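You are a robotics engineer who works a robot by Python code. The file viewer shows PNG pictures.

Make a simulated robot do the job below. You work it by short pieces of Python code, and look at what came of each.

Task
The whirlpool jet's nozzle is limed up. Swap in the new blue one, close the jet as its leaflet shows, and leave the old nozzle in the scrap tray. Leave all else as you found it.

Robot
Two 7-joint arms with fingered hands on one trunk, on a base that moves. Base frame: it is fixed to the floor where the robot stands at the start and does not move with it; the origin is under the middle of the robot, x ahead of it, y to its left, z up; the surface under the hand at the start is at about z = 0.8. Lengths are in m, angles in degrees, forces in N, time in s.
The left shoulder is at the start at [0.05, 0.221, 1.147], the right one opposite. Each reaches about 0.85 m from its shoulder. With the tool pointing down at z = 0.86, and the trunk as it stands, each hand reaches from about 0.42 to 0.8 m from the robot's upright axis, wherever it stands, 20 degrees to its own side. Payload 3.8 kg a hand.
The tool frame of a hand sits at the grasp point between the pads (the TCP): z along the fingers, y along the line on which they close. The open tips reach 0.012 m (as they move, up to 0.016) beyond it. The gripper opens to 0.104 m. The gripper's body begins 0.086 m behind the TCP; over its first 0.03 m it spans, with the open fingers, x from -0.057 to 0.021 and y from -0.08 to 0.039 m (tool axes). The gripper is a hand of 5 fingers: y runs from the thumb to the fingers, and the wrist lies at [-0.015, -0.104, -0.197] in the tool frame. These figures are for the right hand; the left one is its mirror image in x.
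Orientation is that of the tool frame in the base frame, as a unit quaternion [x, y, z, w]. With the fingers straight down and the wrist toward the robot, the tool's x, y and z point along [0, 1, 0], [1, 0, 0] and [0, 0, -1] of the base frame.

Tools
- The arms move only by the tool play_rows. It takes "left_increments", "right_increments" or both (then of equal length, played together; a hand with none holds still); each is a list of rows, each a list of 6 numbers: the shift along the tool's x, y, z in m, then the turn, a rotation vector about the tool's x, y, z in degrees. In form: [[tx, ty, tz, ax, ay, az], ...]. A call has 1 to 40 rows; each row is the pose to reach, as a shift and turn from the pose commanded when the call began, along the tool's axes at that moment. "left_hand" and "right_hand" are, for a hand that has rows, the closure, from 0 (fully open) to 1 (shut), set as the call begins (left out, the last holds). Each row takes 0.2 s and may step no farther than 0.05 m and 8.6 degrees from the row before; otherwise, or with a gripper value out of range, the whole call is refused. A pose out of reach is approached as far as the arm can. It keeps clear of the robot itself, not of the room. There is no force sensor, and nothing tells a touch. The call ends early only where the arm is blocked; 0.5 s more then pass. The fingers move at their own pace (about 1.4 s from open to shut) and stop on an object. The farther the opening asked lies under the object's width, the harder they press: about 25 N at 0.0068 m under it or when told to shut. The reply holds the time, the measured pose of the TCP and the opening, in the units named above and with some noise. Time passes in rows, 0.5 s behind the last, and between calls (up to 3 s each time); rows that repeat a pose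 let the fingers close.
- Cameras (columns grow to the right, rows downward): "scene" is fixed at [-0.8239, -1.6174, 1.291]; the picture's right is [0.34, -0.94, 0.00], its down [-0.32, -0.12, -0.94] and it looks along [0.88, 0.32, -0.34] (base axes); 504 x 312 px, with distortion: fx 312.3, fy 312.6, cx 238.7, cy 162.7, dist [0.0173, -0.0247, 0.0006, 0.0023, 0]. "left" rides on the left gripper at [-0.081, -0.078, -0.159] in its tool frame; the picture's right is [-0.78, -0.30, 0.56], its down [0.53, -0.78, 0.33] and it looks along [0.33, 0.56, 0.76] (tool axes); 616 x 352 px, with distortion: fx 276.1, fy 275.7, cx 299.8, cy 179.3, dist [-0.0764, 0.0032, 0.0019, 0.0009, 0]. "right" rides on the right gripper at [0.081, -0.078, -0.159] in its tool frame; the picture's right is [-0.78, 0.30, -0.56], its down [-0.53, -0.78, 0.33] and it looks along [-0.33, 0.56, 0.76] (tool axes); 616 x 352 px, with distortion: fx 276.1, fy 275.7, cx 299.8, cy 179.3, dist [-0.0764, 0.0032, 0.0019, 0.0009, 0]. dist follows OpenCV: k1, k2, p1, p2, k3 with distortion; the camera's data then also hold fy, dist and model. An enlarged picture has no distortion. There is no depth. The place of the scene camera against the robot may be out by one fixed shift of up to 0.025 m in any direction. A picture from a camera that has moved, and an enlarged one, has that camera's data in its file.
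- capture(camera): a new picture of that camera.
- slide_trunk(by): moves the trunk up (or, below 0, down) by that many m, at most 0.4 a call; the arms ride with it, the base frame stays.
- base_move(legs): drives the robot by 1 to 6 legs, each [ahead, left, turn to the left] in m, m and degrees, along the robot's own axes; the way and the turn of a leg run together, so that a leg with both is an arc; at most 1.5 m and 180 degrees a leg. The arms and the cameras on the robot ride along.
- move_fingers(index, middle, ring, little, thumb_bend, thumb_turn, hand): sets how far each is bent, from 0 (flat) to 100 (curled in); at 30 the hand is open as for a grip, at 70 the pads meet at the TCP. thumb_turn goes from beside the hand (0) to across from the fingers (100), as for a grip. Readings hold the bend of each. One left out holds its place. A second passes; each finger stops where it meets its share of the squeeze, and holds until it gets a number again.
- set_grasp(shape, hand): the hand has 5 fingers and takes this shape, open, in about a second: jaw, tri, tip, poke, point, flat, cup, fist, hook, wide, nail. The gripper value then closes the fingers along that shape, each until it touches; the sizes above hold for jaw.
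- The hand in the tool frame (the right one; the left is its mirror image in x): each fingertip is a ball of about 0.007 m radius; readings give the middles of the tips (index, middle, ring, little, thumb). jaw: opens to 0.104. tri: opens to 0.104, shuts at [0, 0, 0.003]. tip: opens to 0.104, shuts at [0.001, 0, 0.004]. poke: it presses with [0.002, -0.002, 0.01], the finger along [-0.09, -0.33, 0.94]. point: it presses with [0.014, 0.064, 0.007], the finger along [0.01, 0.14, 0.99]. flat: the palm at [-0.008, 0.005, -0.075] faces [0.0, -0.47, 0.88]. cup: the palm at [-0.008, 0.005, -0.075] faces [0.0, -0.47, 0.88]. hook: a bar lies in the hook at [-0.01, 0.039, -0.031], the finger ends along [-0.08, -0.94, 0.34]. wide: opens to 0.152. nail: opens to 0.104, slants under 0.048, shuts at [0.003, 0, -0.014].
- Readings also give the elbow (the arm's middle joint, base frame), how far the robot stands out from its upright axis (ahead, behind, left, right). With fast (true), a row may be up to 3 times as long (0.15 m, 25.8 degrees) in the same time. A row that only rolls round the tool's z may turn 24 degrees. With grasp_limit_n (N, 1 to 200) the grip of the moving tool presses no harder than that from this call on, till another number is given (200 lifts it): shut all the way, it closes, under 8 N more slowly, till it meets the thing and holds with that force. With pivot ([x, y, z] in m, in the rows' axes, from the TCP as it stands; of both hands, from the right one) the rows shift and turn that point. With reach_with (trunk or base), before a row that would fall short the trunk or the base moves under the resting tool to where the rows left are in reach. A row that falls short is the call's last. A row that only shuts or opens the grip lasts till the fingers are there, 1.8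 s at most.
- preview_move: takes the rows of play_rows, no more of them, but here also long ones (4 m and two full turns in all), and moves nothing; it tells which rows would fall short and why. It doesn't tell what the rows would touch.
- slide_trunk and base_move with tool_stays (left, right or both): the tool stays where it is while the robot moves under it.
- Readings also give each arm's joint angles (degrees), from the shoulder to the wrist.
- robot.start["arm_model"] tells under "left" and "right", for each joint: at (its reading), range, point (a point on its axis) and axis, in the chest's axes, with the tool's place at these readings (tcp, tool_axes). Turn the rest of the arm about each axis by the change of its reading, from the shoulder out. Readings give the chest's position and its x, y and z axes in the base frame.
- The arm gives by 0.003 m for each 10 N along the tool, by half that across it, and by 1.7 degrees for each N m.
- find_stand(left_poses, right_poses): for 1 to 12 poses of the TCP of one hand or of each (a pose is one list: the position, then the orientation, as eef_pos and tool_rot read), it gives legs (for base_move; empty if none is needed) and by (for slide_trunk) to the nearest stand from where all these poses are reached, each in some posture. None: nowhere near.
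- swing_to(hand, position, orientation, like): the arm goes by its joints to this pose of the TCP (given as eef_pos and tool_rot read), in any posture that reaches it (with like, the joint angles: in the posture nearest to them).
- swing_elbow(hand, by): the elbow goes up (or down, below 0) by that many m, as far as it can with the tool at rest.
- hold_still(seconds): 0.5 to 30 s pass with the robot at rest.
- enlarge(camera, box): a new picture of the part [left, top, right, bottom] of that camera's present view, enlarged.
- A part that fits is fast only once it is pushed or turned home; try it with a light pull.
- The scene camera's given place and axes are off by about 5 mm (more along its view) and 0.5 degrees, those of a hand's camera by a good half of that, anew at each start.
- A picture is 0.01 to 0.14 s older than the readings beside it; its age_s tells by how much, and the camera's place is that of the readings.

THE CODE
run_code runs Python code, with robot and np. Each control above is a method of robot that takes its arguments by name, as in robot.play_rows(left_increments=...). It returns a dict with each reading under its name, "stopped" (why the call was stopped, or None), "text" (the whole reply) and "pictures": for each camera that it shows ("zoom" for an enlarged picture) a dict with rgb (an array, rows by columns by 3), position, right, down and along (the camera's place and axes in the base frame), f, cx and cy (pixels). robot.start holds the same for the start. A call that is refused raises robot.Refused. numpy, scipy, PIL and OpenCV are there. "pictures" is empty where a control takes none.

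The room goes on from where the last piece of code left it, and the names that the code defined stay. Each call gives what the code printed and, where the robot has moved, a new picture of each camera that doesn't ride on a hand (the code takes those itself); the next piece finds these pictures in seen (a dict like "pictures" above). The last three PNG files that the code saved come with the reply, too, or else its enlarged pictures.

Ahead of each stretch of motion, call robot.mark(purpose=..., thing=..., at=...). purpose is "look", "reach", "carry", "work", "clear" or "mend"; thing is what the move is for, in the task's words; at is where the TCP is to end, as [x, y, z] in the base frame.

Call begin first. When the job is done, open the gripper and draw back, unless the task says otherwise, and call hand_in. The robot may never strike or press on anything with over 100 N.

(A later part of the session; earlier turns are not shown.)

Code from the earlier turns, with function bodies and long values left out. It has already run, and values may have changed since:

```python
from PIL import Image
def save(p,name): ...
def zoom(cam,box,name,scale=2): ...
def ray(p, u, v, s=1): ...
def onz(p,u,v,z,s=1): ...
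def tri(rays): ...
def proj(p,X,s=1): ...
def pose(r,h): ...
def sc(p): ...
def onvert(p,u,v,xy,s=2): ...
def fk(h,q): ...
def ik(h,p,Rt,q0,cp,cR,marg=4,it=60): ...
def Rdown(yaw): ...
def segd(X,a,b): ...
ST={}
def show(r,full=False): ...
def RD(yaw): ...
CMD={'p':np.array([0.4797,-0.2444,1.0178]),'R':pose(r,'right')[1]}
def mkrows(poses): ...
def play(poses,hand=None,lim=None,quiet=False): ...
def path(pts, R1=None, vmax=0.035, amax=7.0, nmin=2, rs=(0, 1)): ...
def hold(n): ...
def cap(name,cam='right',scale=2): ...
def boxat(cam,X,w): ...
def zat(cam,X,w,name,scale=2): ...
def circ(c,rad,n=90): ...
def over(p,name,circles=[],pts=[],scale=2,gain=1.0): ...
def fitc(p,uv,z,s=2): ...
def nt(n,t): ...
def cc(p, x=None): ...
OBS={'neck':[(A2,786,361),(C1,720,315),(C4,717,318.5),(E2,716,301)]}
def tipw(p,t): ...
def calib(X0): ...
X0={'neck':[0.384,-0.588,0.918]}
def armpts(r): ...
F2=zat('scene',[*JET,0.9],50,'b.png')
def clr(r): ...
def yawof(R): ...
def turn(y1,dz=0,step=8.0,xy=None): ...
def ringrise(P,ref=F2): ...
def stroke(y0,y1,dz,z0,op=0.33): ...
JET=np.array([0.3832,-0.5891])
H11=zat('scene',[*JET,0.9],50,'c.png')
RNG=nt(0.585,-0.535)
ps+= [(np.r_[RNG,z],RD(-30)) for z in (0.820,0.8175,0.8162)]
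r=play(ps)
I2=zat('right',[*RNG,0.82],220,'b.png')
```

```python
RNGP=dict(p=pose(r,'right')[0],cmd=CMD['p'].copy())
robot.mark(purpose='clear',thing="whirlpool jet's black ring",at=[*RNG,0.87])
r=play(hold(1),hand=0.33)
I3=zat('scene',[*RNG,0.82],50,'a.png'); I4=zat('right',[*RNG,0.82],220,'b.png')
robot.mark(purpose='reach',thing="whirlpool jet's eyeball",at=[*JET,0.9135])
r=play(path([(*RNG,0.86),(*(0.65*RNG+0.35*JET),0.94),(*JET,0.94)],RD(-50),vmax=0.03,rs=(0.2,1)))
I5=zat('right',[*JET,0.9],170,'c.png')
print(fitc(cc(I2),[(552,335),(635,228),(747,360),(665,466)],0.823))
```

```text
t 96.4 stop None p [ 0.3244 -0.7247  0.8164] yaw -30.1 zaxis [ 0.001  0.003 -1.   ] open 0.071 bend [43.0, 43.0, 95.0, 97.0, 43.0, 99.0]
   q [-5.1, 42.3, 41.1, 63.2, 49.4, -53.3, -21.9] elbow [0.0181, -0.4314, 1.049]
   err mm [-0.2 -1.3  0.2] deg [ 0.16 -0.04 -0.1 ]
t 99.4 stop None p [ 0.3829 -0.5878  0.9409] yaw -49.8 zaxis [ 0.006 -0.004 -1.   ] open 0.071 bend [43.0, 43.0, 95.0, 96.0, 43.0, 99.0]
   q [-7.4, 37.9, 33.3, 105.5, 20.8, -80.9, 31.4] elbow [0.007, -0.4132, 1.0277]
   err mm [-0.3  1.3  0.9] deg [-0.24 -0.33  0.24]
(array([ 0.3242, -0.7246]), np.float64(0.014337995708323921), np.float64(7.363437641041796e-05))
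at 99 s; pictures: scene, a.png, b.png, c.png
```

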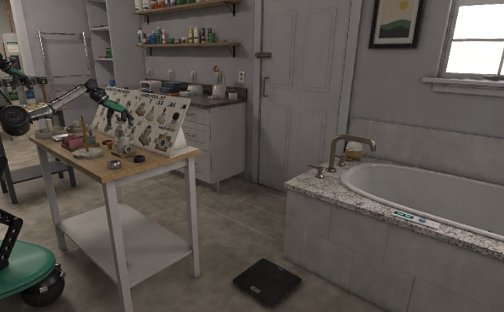

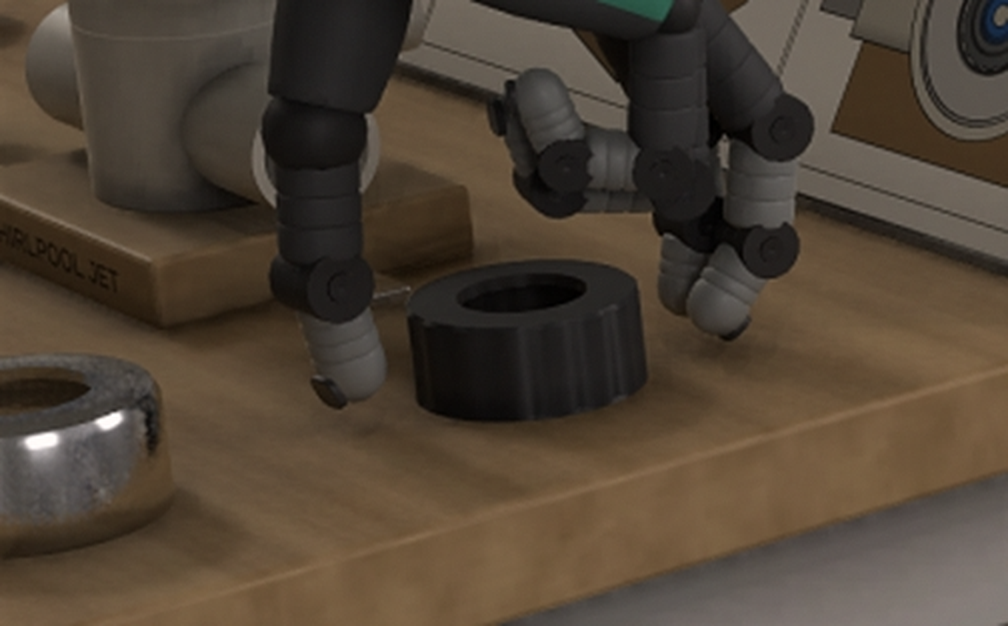

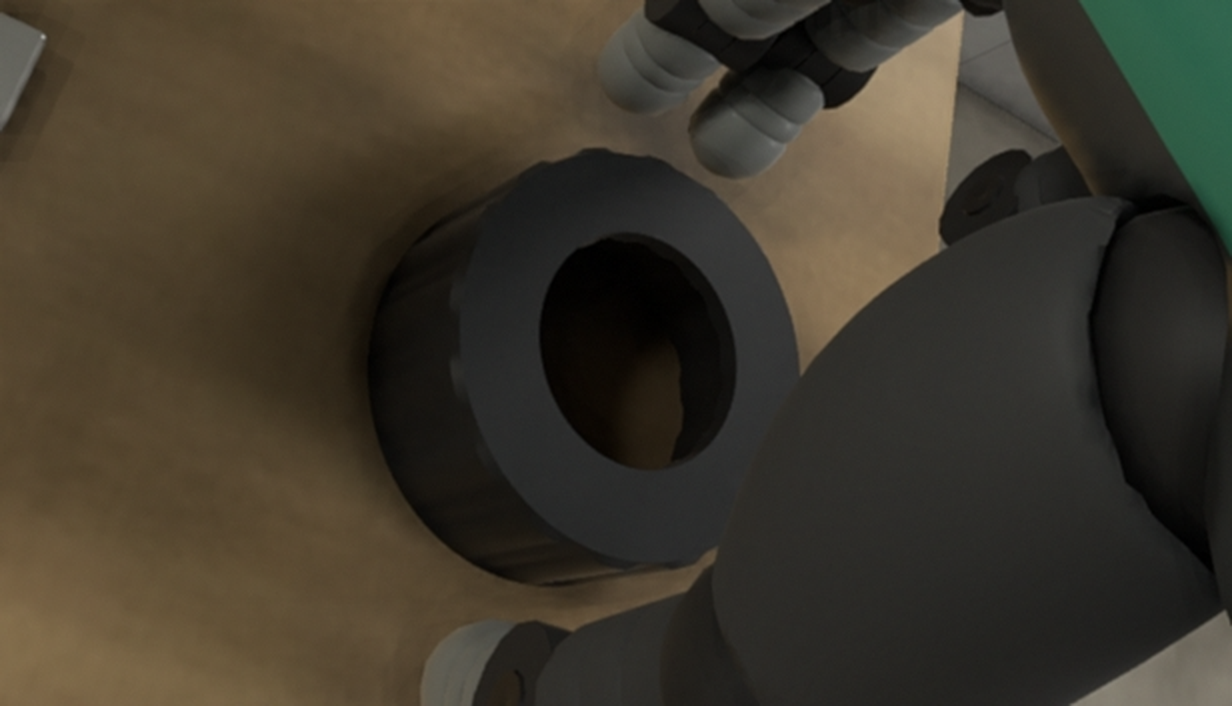

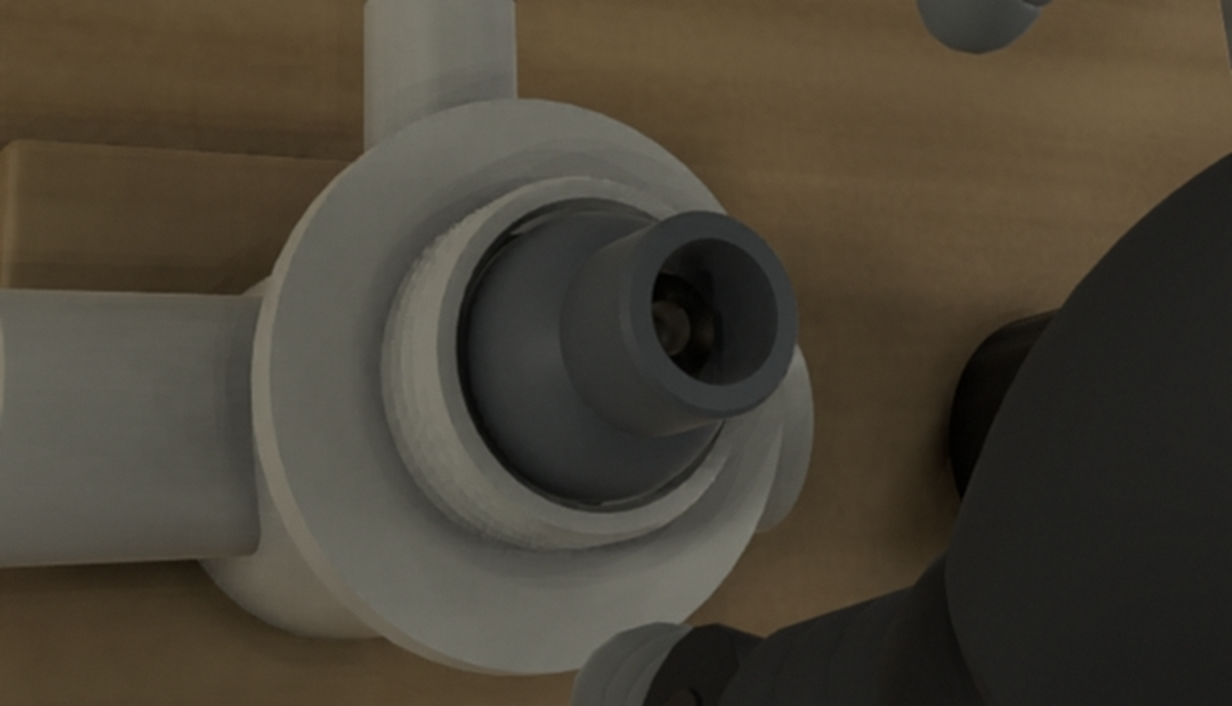

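```python
print(onz(cc(I5),715,312,0.9183,2))
OBS['neck'].append((I5,715,312)); s=calib(X0)
r=play(path([(*(JET+[-0.0005,-0.0005]),0.9135)],vmax=0.012),hand=0.58)
r=play(hold(1),hand=1.0,lim=12); show(r,True)
EYE=dict(p=pose(r,'right')[0],cmd=CMD['p'].copy())
J1=zat('scene',[*JET,0.9],50,'a.png')
J2=zat('right',[*JET,0.9],170,'b.png')
```

```text
[ 0.3838 -0.5893  0.9183]
cam mm [-1.47 -0.51  4.73] deg [-0.33  0.1  -0.33] sd [1.21 1.15 1.2 ] cost 42.9
neck [ 0.3831 -0.5887  0.9185] [0.14 0.13 1.1 ]
t 100.4 stop None p [ 0.3828 -0.5894  0.9134] yaw -50.2 zaxis [ 0.004 -0.001 -1.   ] open 0.039 bend [56.0, 56.0, 96.0, 97.0, 56.0, 100.0]
   q [-7.9, 36.2, 32.0, 103.1, 19.0, -77.3, 31.8] elbow [0.0063, -0.4049, 1.0241]
   err mm [ 0.1  0.2 -0.1] deg [-0.03 -0.25 -0.23]
t 102.0 stop None p [ 0.3832 -0.5905  0.9139] yaw -50.2 zaxis [ 0.005 -0.002 -1.   ] open 0.0134 bend [65.0, 66.0, 96.0, 97.0, 62.0, 100.0]
   q [-8.0, 36.2, 32.0, 103.1, 19.0, -77.3, 31.8] elbow [0.0063, -0.4049, 1.0241]
   err mm [ 0.5 -0.9  0.4] deg [-0.14 -0.29 -0.23]
t 102.0 stop None p [ 0.3832 -0.5905  0.9139] yaw -50.2 zaxis [ 0.005 -0.002 -1.   ] open 0.0134 bend [65.0, 66.0, 96.0, 97.0, 62.0, 100.0]
   q [-8.0, 36.2, 32.0, 103.1, 19.0, -77.3, 31.8] elbow [0.0063, -0.4049, 1.0241]
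   tips [[0.0096, 0.012, 0.0045], [-0.0074, 0.0117, 0.004], [-0.0252, -0.0076, -0.0567], [-0.0363, -0.0082, -0.0627], [0.0002, -0.0174, 0.0029]] chest [-0.0152, -0.0002, 1.2538]
at 102 s; pictures: scene, a.png, b.png
```

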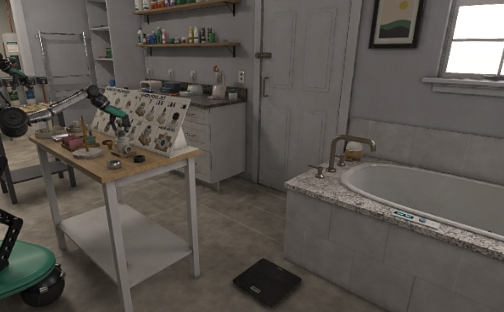

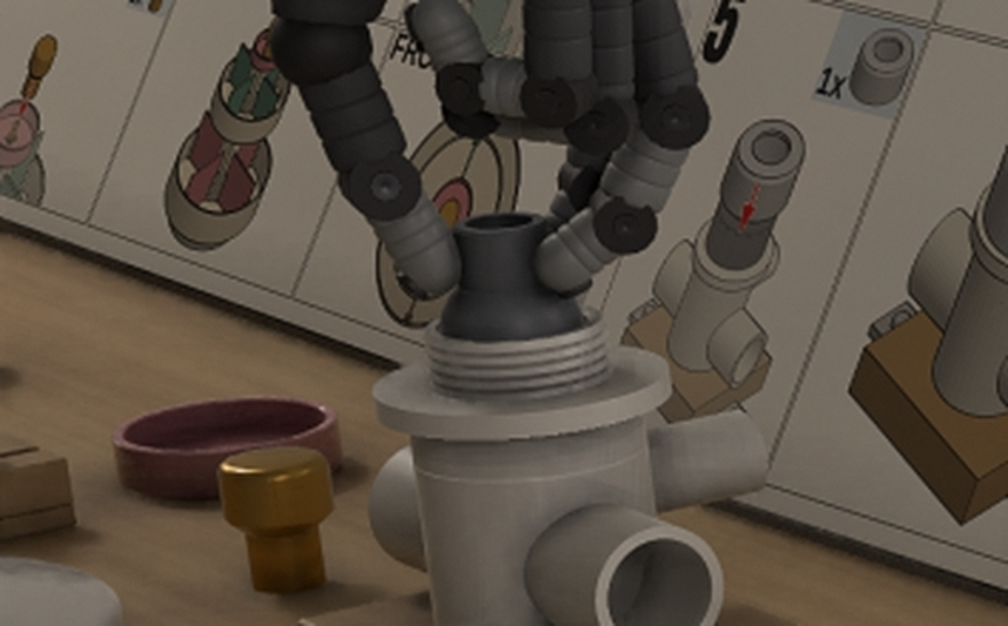

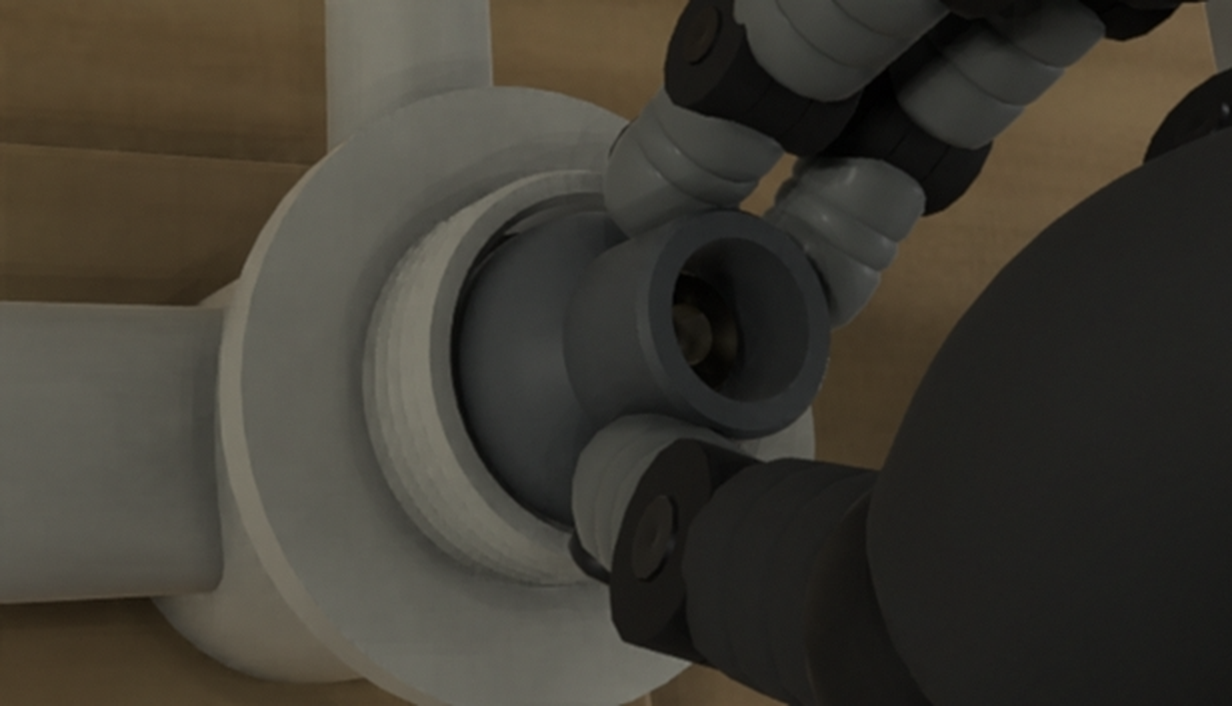

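```python
EYP=nt(0.475,-0.425)
robot.mark(purpose='carry',thing="whirlpool jet's eyeball",at=[*EYP,0.835])
r=play(path([CMD['p']+[0,0.0005,0.045]],vmax=0.009)); show(r,True)
J3=zat('scene',[*JET,0.915],50,'a.png')
J4=zat('right',[*JET,0.925],200,'b.png')
```

```text
t 103.9 stop None p [ 0.3824 -0.5899  0.9586] yaw -50.2 zaxis [ 0.004 -0.001 -1.   ] open 0.0111 bend [65.0, 67.0, 100.0, 100.0, 63.0, 100.0]
   q [-6.2, 38.9, 34.2, 106.6, 21.3, -84.0, 31.3] elbow [0.0113, -0.42, 1.038]
   err mm [-0.3 -0.8  0.1] deg [-0.03 -0.25 -0.23]
t 103.9 stop None p [ 0.3824 -0.5899  0.9586] yaw -50.2 zaxis [ 0.004 -0.001 -1.   ] open 0.0111 bend [65.0, 67.0, 100.0, 100.0, 63.0, 100.0]
   q [-6.2, 38.9, 34.2, 106.6, 21.3, -84.0, 31.3] elbow [0.0113, -0.42, 1.038]
   tips [[0.0096, 0.012, 0.0045], [-0.0088, 0.011, 0.004], [-0.0252, -0.0044, -0.0666], [-0.0376, -0.0063, -0.0702], [-0.0006, -0.0178, 0.0026]] chest [-0.0154, 0.0, 1.2538]
at 104 s; pictures: scene, a.png, b.png
```

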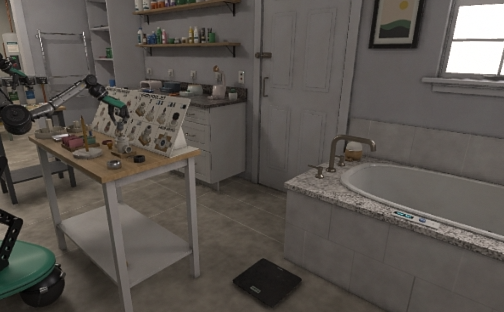

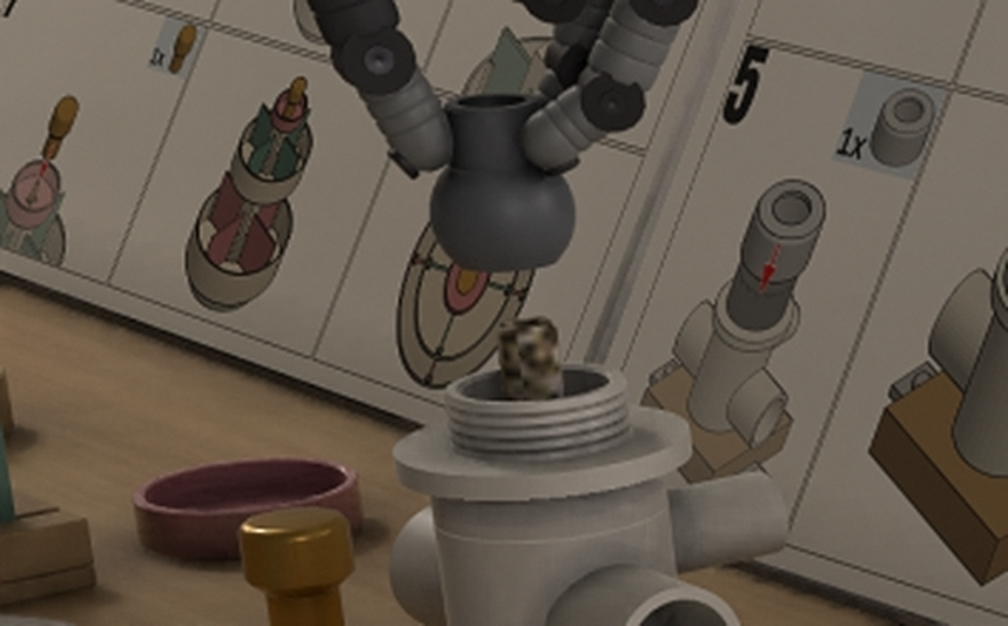

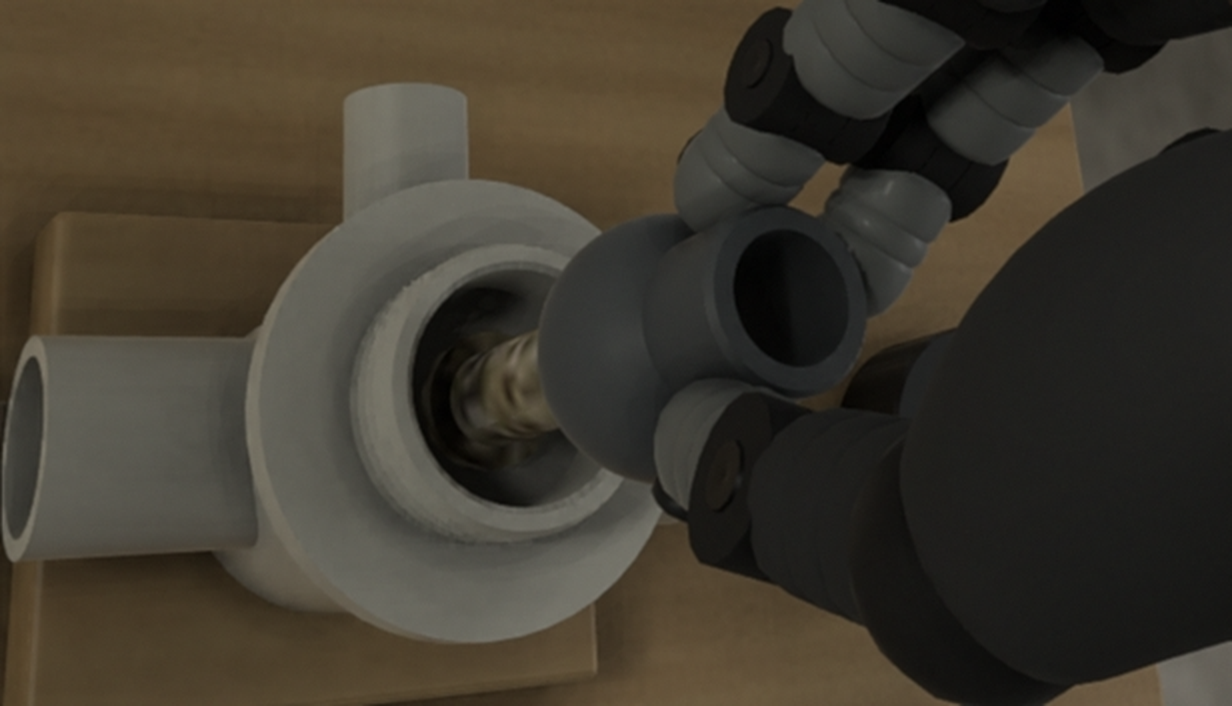

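```python
# re-anchor the scene camera on the jet's neck
o,d=ray(F2,503.5,220.5,2); X=np.array([0.3832,-0.589,0.9183]); e=(X-o)-d*((X-o)@d); print(e); SH2=e
def s2(p):
    q=dict(p); q['position']=np.array(p['position'])+SH2; return q
for nm,(u,v) in dict(top=(488,101),ball=(503,214),ballL=(430,220),ballR=(576,210),botfront=(507,271),botL=(462,263),botR=(549,258),noztop=(527,324),nozL=(499,350),nozR=(559,346),sock=(536,384),sockL=(444,392),sockR=(626,378),flangeL=(394,455),flangeR=(690,428)).items(): print(nm,onvert(s2(J3),u,v,JET))
print('ring on table: hole',onvert(s2(I3),521,292,(0.3244,-0.7247)),'ring on jet', onvert(s2(F2),508,280,JET))
print('ring bottom front',onvert(s2(I3),535,419,np.array([0.3244,-0.7247])-0.026*np.array([0.79,0.61])))
```

```text
[-0.0027  0.0022 -0.0027]
top [ 0.3814 -0.587   0.9626]
ball [ 0.3814 -0.587   0.9351]
ballL [ 0.3705 -0.5748  0.9351]
ballR [ 0.3921 -0.5996  0.9347]
botfront [ 0.3809 -0.5864  0.9212]
botL [ 0.3743 -0.5791  0.924 ]
botR [ 0.3873 -0.5938  0.9235]
noztop [ 0.3828 -0.5886  0.9078]
nozL [ 0.3781 -0.5833  0.902 ]
nozR [ 0.3871 -0.5936  0.9017]
sock [ 0.3829 -0.5888  0.8928]
sockL [ 0.369  -0.5732  0.8929]
sockR [ 0.3962 -0.6045  0.8923]
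flangeL [ 0.3601 -0.5636  0.8786]
flangeR [ 0.4046 -0.6148  0.8785]
ring on table: hole [ 0.3238 -0.724   0.8222] ring on jet [ 0.3827 -0.5885  0.9036]
ring bottom front [ 0.3034 -0.74    0.7999]
at 104 s; pictures: none, as the robot has not moved
```

```python
RODP=np.array([[0.3185,-0.4245,z] for z in np.linspace(0.82,0.997,12)])
def rodgap(ps):
    rr=ST['r']; cR=np.array(rr['chest axes']).T; cp=np.array(rr['chest position']); q=np.array(rr['right_joint angles']); best={}
    for p,R in ps:
        q,e,P=ik('right',p,R.as_matrix(),q,cp,cR,marg=0)
        W=lambda v:p+R.apply(v)
        caps={'cam':(W([0.081,-0.078,-0.159]),W([0.02,-0.06,-0.14]),0.035),'wrist':(W([-0.015,-0.104,-0.197]),W([-0.015,-0.02,-0.09]),0.048),'thumb':(W([0,-0.05,0]),W([0,-0.05,-0.08]),0.018),'fing':(W([-0.015,0.04,0]),W([-0.015,0.03,-0.07]),0.04),'fore':(P[3],P[5],0.032),'elbow':(P[3],P[3]+1e-6,0.07)}
        for k,(a,b,rad) in caps.items():
            g=min(segd(X,a,b) for X in RODP)-rad; best[k]=round(min(best.get(k,9),g),3)
    return best
EYP=nt(0.457,-0.44)
robot.mark(purpose='carry',thing="whirlpool jet's eyeball",at=[*EYP,0.834])
ps=path([(*(0.4*JET+0.6*EYP),0.955),(*EYP,0.90),(*EYP,0.843)],RD(-20),vmax=0.025,rs=(0,0.7))
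ps+=[(np.r_[EYP,z],RD(-20)) for z in (0.839,0.836,0.8345,0.8338)]
print(EYP,rodgap(ps),robot.preview_move(right_increments=mkrows(ps))['text'])
```

```text
[ 0.2448 -0.5853] {'cam': np.float64(0.095), 'wrist': np.float64(0.116), 'thumb': np.float64(0.11), 'fing': np.float64(0.151), 'fore': np.float64(0.142), 'elbow': np.float64(0.244)} every row is in reach
right fingertips at the last pose, as now bent (base frame): [[0.259, -0.581, 0.83], [0.252, -0.597, 0.831], [0.232, -0.607, 0.901], [0.226, -0.618, 0.905], [0.227, -0.58, 0.832]]
at 104 s; pictures: scene
```

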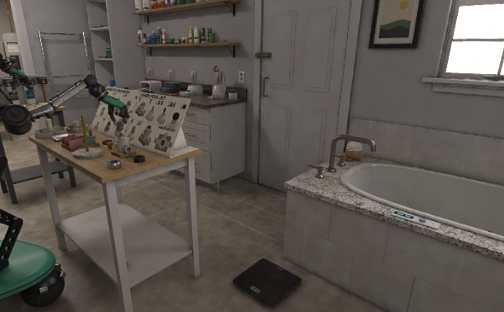

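```python
r=play(ps); show(r,True)
K1=zat('scene',[*EYP,0.83],50,'a.png')
K2=zat('right',[*EYP,0.83],200,'b.png')
K3=cap('c.png')
```

```text
t 107.7 stop None p [ 0.2456 -0.5847  0.8348] yaw -20.4 zaxis [ 0.004 -0.002 -1.   ] open 0.0103 bend [65.0, 66.0, 100.0, 100.0, 63.0, 100.0]
   q [-29.2, 19.6, 52.3, 105.5, 49.5, -61.9, -21.4] elbow [-0.1022, -0.3422, 1.0151]
   err mm [0.8 0.6 1. ] deg [-0.12 -0.23 -0.36]
t 107.7 stop None p [ 0.2456 -0.5847  0.8348] yaw -20.4 zaxis [ 0.004 -0.002 -1.   ] open 0.0103 bend [65.0, 66.0, 100.0, 100.0, 63.0, 100.0]
   q [-29.2, 19.6, 52.3, 105.5, 49.5, -61.9, -21.4] elbow [-0.1022, -0.3422, 1.0151]
   tips [[0.0096, 0.012, 0.0045], [-0.0095, 0.011, 0.0056], [-0.0252, -0.0044, -0.0666], [-0.0376, -0.0063, -0.0702], [0.0002, -0.017, 0.003]] chest [-0.0155, 0.0001, 1.2539]
at 108 s; pictures: scene, a.png, b.png, c.png
```

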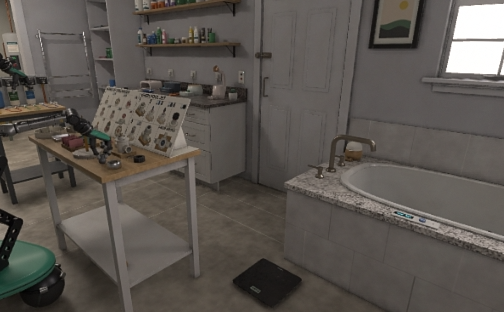

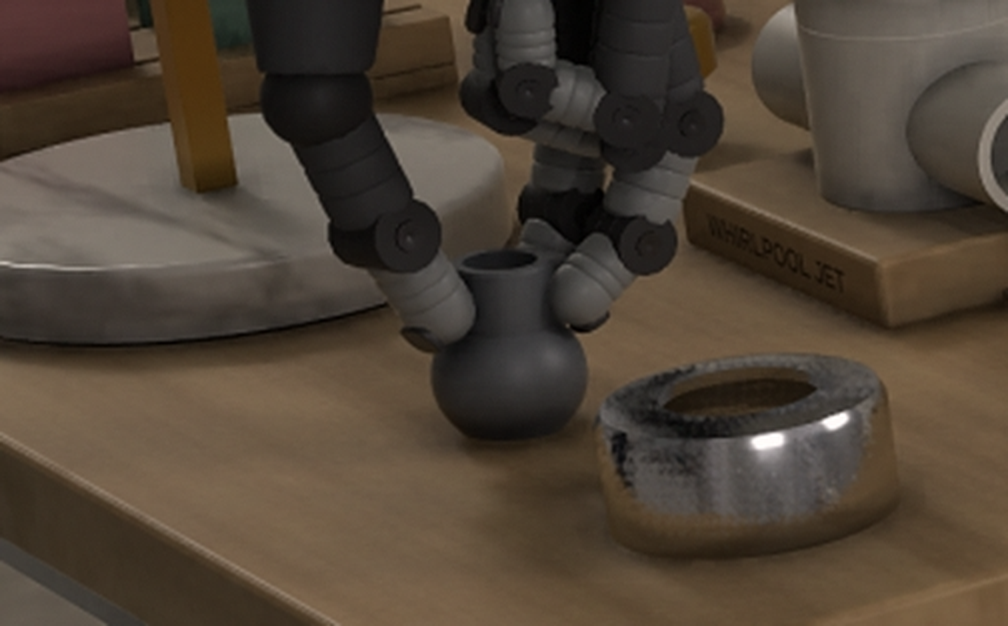

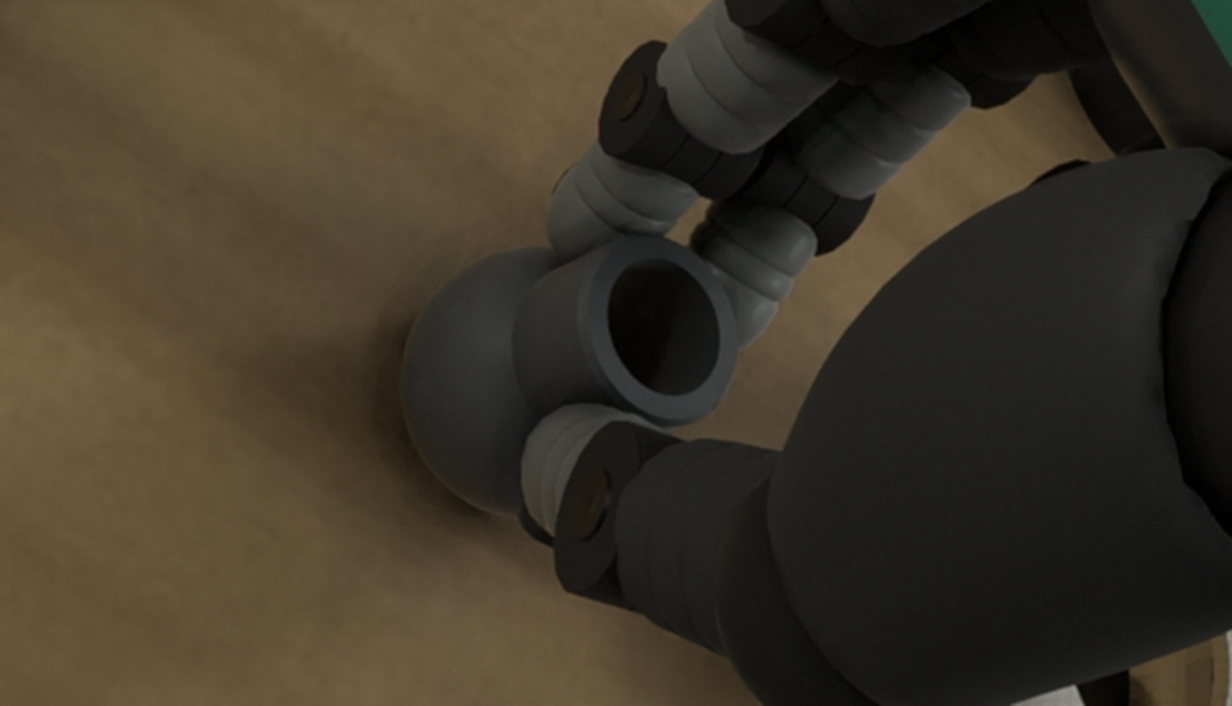

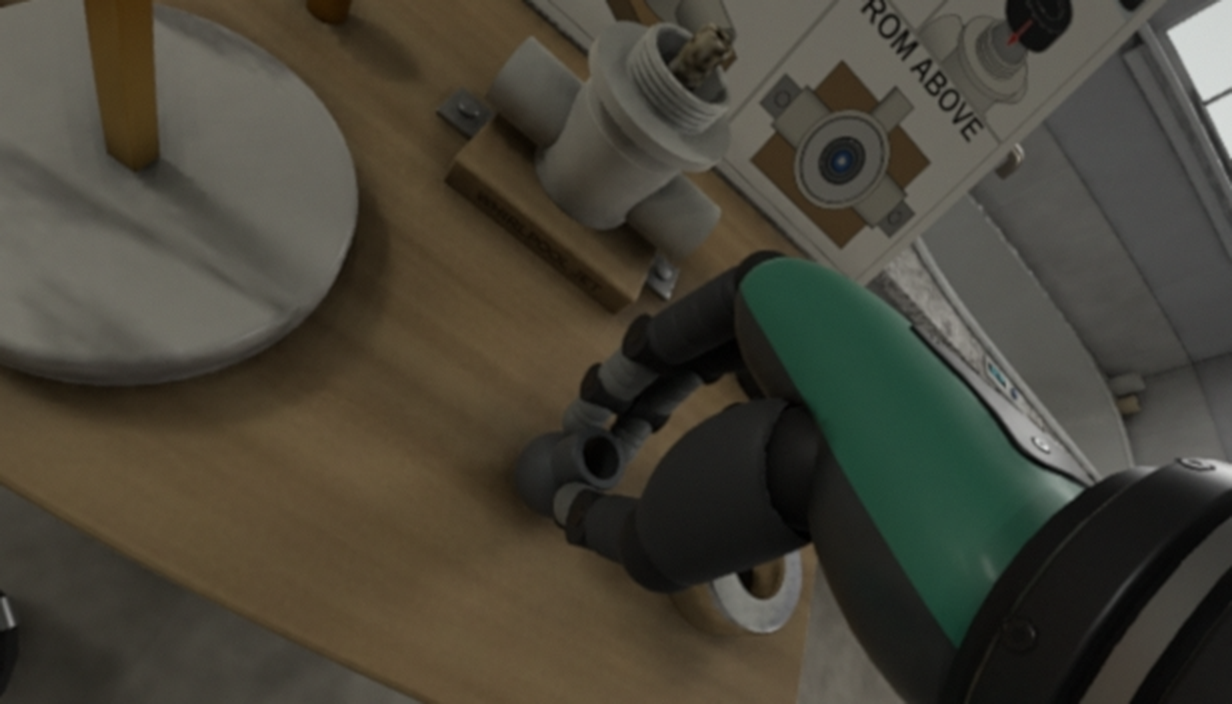

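```python
EYPP=dict(p=pose(r,'right')[0],cmd=CMD['p'].copy())
robot.mark(purpose='clear',thing="whirlpool jet's eyeball",at=[*EYP,0.89])
r=play(hold(1),hand=0.6)
K4=zat('scene',[*EYP,0.83],50,'a.png'); K5=zat('right',[*EYP,0.83],200,'k5.png')
K6=zat('right',[*JET,0.89],120,'k6.png')
robot.mark(purpose='reach',thing="old nozzle",at=[*JET,0.905])
ps=path([(*EYP,0.88),(*(0.7*EYP+0.3*JET),0.94),(*JET,0.935)],RD(-50),vmax=0.03,rs=(0.3,1))
print(rodgap(ps))
r=play(ps)
L1=zat('right',[*JET,0.895],130,'b.png')
L2=zat('scene',[*JET,0.905],40,'c.png')
Image.open('k6.png').save('k6b.png')
```

```text
t 109.4 stop None p [ 0.2445 -0.5853  0.8338] yaw -20.4 zaxis [ 0.003 -0.    -1.   ] open 0.0421 bend [54.0, 54.0, 95.0, 96.0, 54.0, 100.0]
   q [-29.2, 19.6, 52.3, 105.5, 49.5, -61.8, -21.5] elbow [-0.1022, -0.3422, 1.0151]
   err mm [-0.3  0.   0. ] deg [-0.03 -0.16 -0.36]
{'cam': np.float64(0.079), 'wrist': np.float64(0.103), 'thumb': np.float64(0.11), 'fing': np.float64(0.151), 'fore': np.float64(0.121), 'elbow': np.float64(0.236)}
t 112.3 stop None p [ 0.3826 -0.5897  0.9341] yaw -50.1 zaxis [-0.001 -0.003 -1.   ] open 0.0421 bend [54.0, 54.0, 95.0, 96.0, 54.0, 100.0]
   q [-6.4, 36.3, 33.5, 104.9, 19.4, -81.0, 30.1] elbow [0.0103, -0.4095, 1.0256]
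   err mm [-0.6 -0.6 -0.9] deg [-0.15  0.07 -0.12]
at 112 s; pictures: scene, b.png, c.png, k6b.png
```

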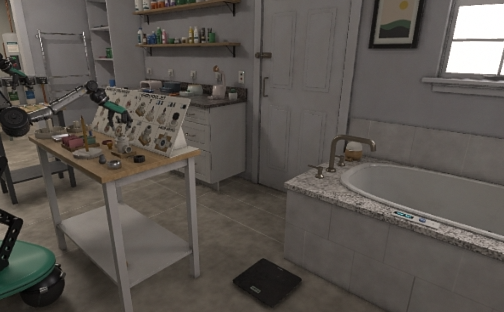

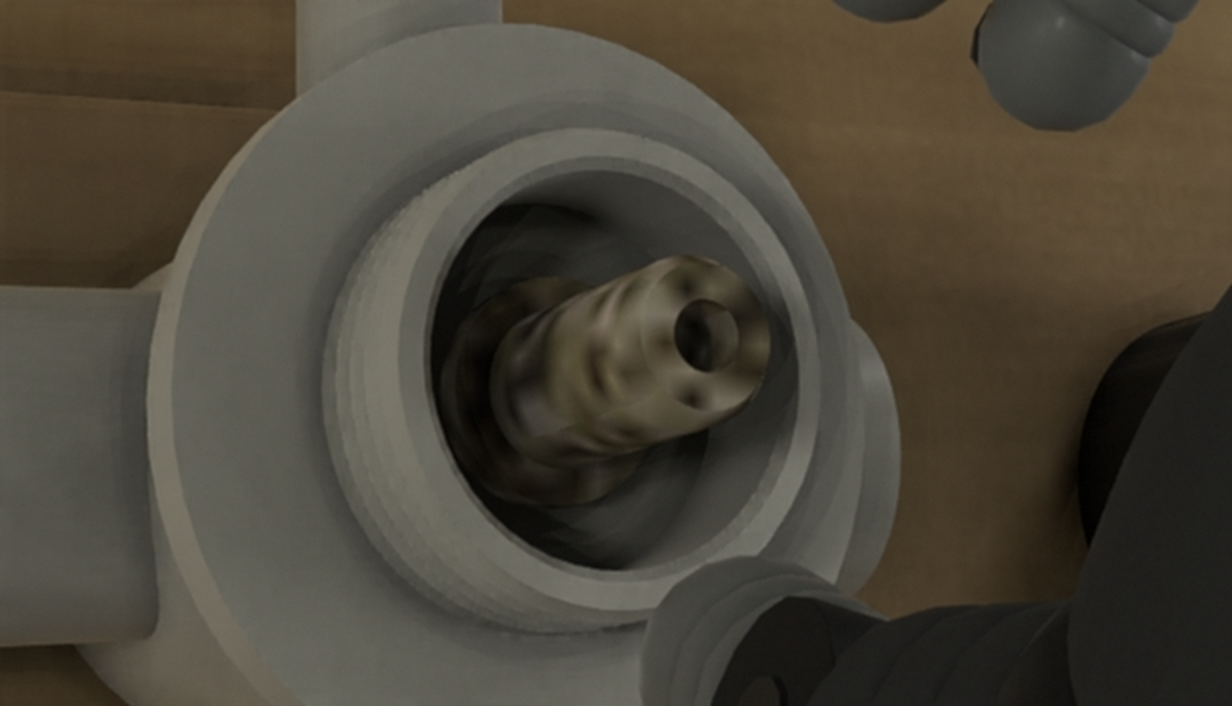

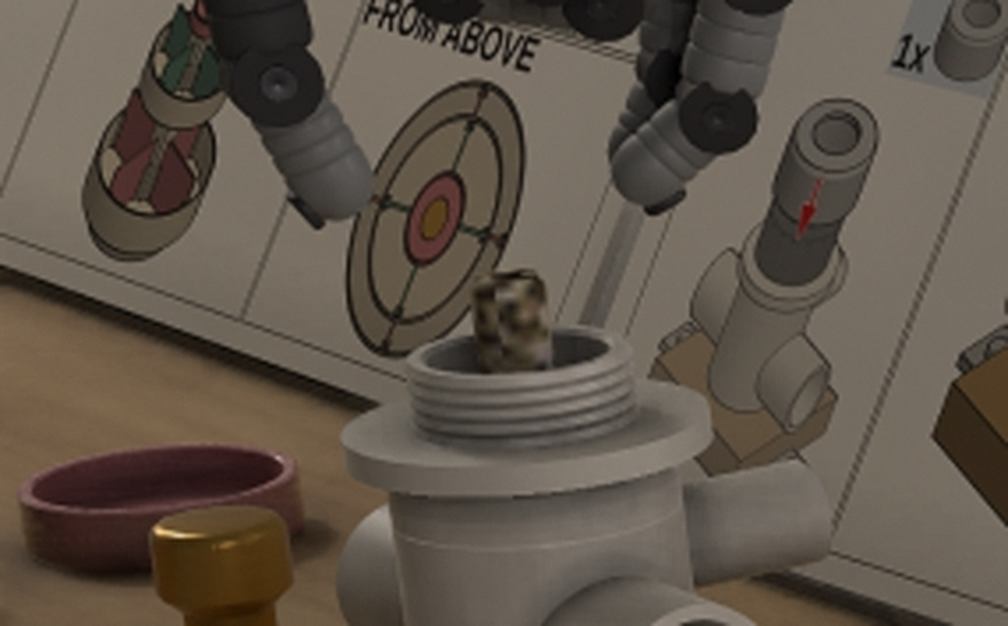

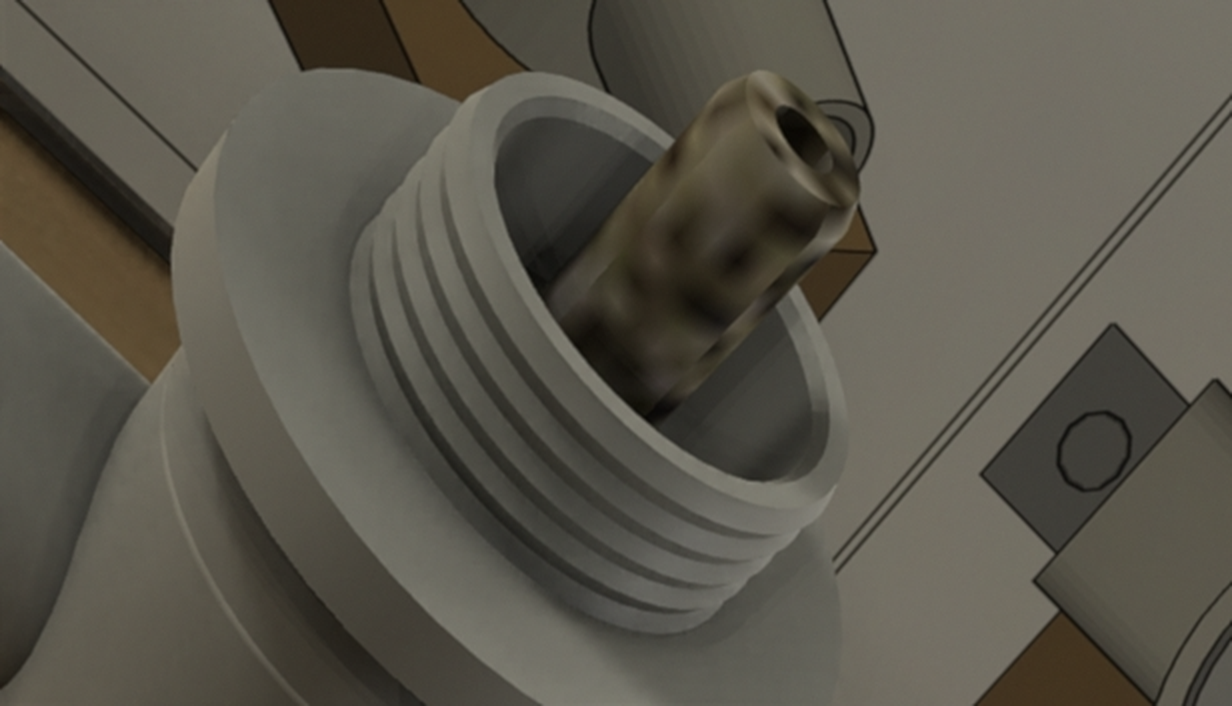

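```python
OBS['noz']=[(K6,804,140),(L1,706,335)]; X0['noz']=[0.383,-0.589,0.908]
s=calib(X0)
print('rim L1',fitc(cc(L1),[(400,350),(585,128),(820,385),(620,610),(470,165),(450,520),(745,195),(770,545)],0.893))
print('rim inner L1',fitc(cc(L1),[(430,350),(585,169),(798,385),(620,571),(490,213),(480,505),(730,230),(740,520)],0.892))
print('rim K6',fitc(cc(K6),[(530,72),(467,170),(520,310),(640,450),(770,505),(848,420),(800,290)],0.893))
print('nozzle flange L1',fitc(cc(L1),[(441,385),(545,278),(565,507),(480,310),(475,470),(630,475)],0.883))
print(onvert(s2(L2),508,277,JET))
```

```text
cam mm [-1.73 -0.5   4.75] deg [-0.26  0.05 -0.53] sd [1.18 1.15 1.2 ] cost 43.4
neck [ 0.383  -0.5887  0.9188] [0.14 0.13 1.08]
noz [ 0.3825 -0.5875  0.9088] [0.34 0.9  1.26]
rim L1 (array([ 0.3829, -0.5882]), np.float64(0.020407222678797975), np.float64(0.0006009873189353719))
rim inner L1 (array([ 0.3825, -0.5886]), np.float64(0.017295763797762227), np.float64(0.0006178544735276313))
rim K6 (array([ 0.3842, -0.5885]), np.float64(0.020633904878804756), np.float64(0.0007897848764556008))
nozzle flange L1 (array([ 0.3825, -0.5865]), np.float64(0.010043866174948315), np.float64(0.0004140695119912753))
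[ 0.3829 -0.5887  0.9077]
at 112 s; pictures: none, as the robot has not moved
```

```python
r=play(path([(0.3828,-0.589,0.906)],vmax=0.012),hand=0.68)
r=play(hold(1),hand=1.0,lim=18); show(r,True)
NOZ=dict(p=pose(r,'right')[0],cmd=CMD['p'].copy(),tips=r['right_fingertips'])
M1=zat('right',[*JET,0.9],130,'b.png')
M2=zat('scene',[*JET,0.905],40,'c.png')
```

```text
t 113.6 stop None p [ 0.3831 -0.5901  0.906 ] yaw -50.1 zaxis [ 0.001 -0.002 -1.   ] open 0.032 bend [57.0, 57.0, 95.0, 96.0, 57.0, 100.0]
   q [-7.1, 34.5, 32.1, 102.6, 17.7, -76.9, 30.3] elbow [0.0084, -0.4001, 1.0161]
   err mm [ 0.3 -1.1  0. ] deg [-0.11 -0.04 -0.12]
t 115.2 stop None p [ 0.3833 -0.5901  0.906 ] yaw -50.1 zaxis [ 0.001 -0.002 -1.   ] open 0.0038 bend [68.0, 70.0, 97.0, 98.0, 66.0, 100.0]
   q [-7.1, 34.5, 32.1, 102.6, 17.7, -76.9, 30.3] elbow [0.0084, -0.4001, 1.0161]
   err mm [ 0.5 -1.1  0. ] deg [-0.11 -0.04 -0.12]
t 115.2 stop None p [ 0.3833 -0.5901  0.906 ] yaw -50.1 zaxis [ 0.001 -0.002 -1.   ] open 0.0038 bend [68.0, 70.0, 97.0, 98.0, 66.0, 100.0]
   q [-7.1, 34.5, 32.1, 102.6, 17.7, -76.9, 30.3] elbow [0.0084, -0.4001, 1.0161]
   tips [[0.0079, 0.0084, 0.0042], [-0.0087, 0.0067, 0.0044], [-0.0251, -0.0066, -0.0577], [-0.0358, -0.0079, -0.0633], [0.0002, -0.0136, 0.0031]] chest [-0.0151, 0.0, 1.2531]
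at 115 s; pictures: scene, b.png, c.png
```

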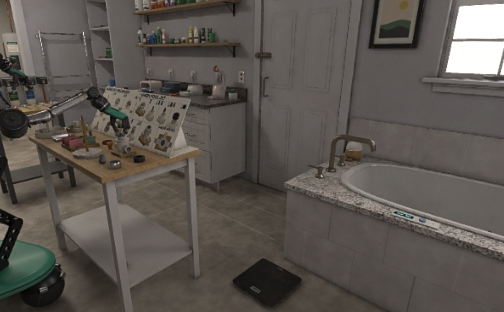

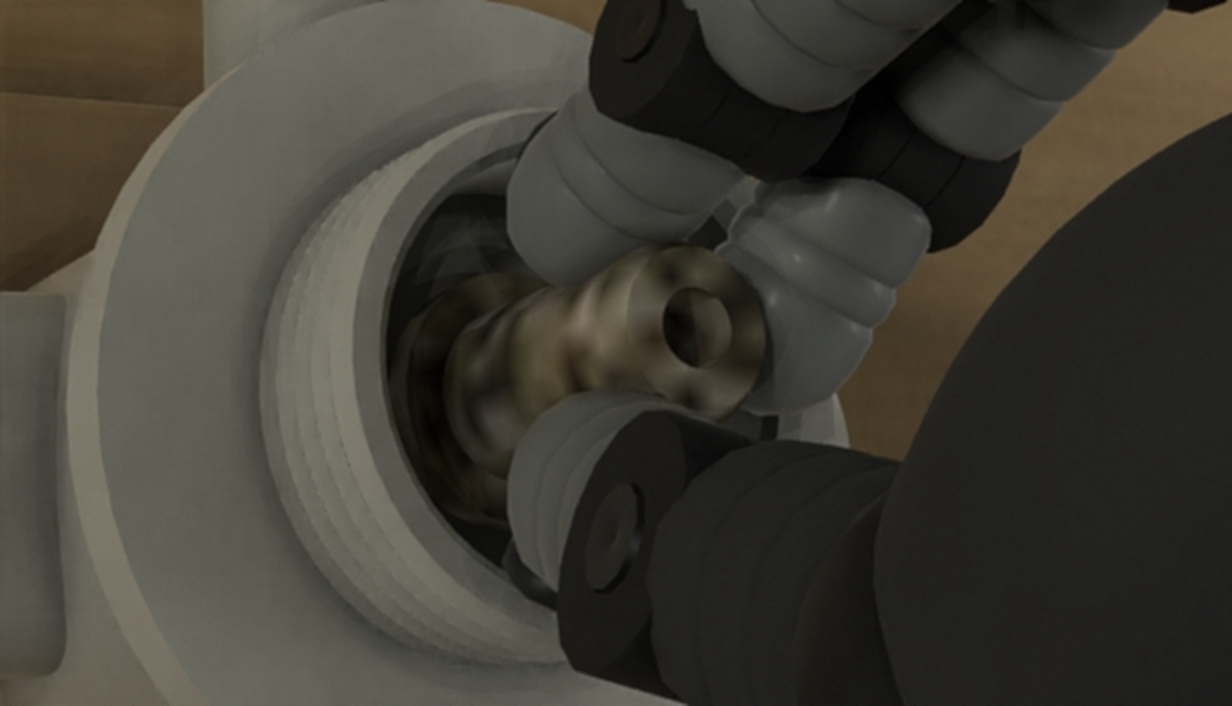

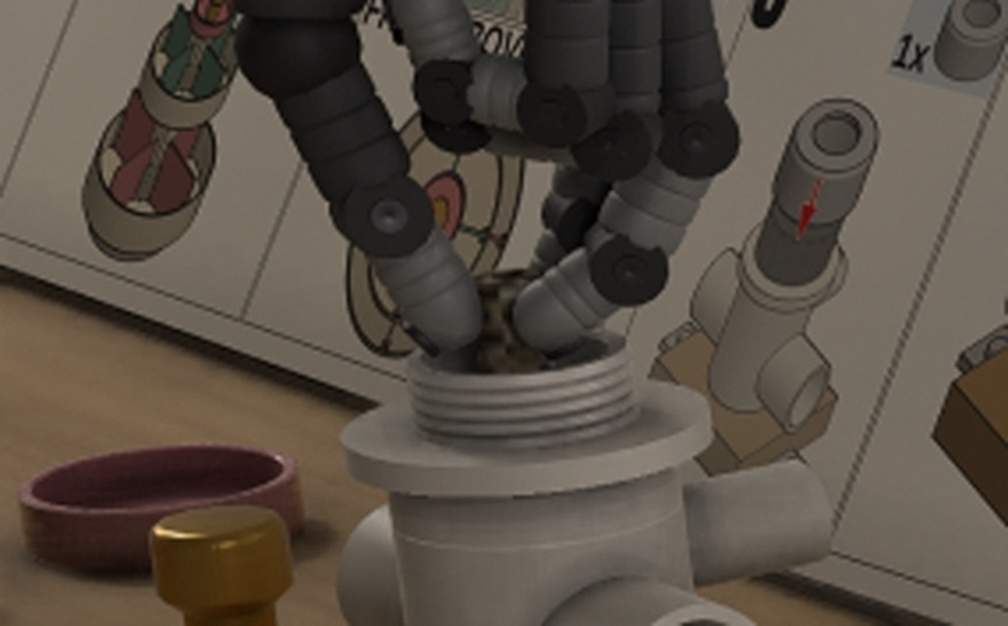

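```python
robot.mark(purpose='work',thing="old nozzle",at=[*JET,0.95])
r=play(path([CMD['p']+[0,0,0.008]],vmax=0.0025)); show(r,True)
M3=zat('right',[*JET,0.9],130,'b.png')
M4=zat('scene',[*JET,0.905],40,'c.png')
```

```text
t 116.3 stop None p [ 0.3834 -0.5886  0.9147] yaw -50.1 zaxis [ 0.001 -0.002 -1.   ] open 0.0032 bend [67.0, 71.0, 100.0, 100.0, 67.0, 100.0]
   q [-6.8, 34.9, 32.5, 103.4, 18.1, -78.1, 30.2] elbow [0.0101, -0.3981, 1.0187]
   err mm [0.6 0.4 0.7] deg [-0.11 -0.04 -0.12]
t 116.3 stop None p [ 0.3834 -0.5886  0.9147] yaw -50.1 zaxis [ 0.001 -0.002 -1.   ] open 0.0032 bend [67.0, 71.0, 100.0, 100.0, 67.0, 100.0]
   q [-6.8, 34.9, 32.5, 103.4, 18.1, -78.1, 30.2] elbow [0.0101, -0.3981, 1.0187]
   tips [[0.0079, 0.0084, 0.0042], [-0.01, 0.0047, 0.0034], [-0.0247, -0.0063, -0.0654], [-0.0371, -0.0054, -0.0701], [-0.0011, -0.0123, 0.003]] chest [-0.0152, -0.0001, 1.2532]
at 116 s; pictures: scene, b.png, c.png
```

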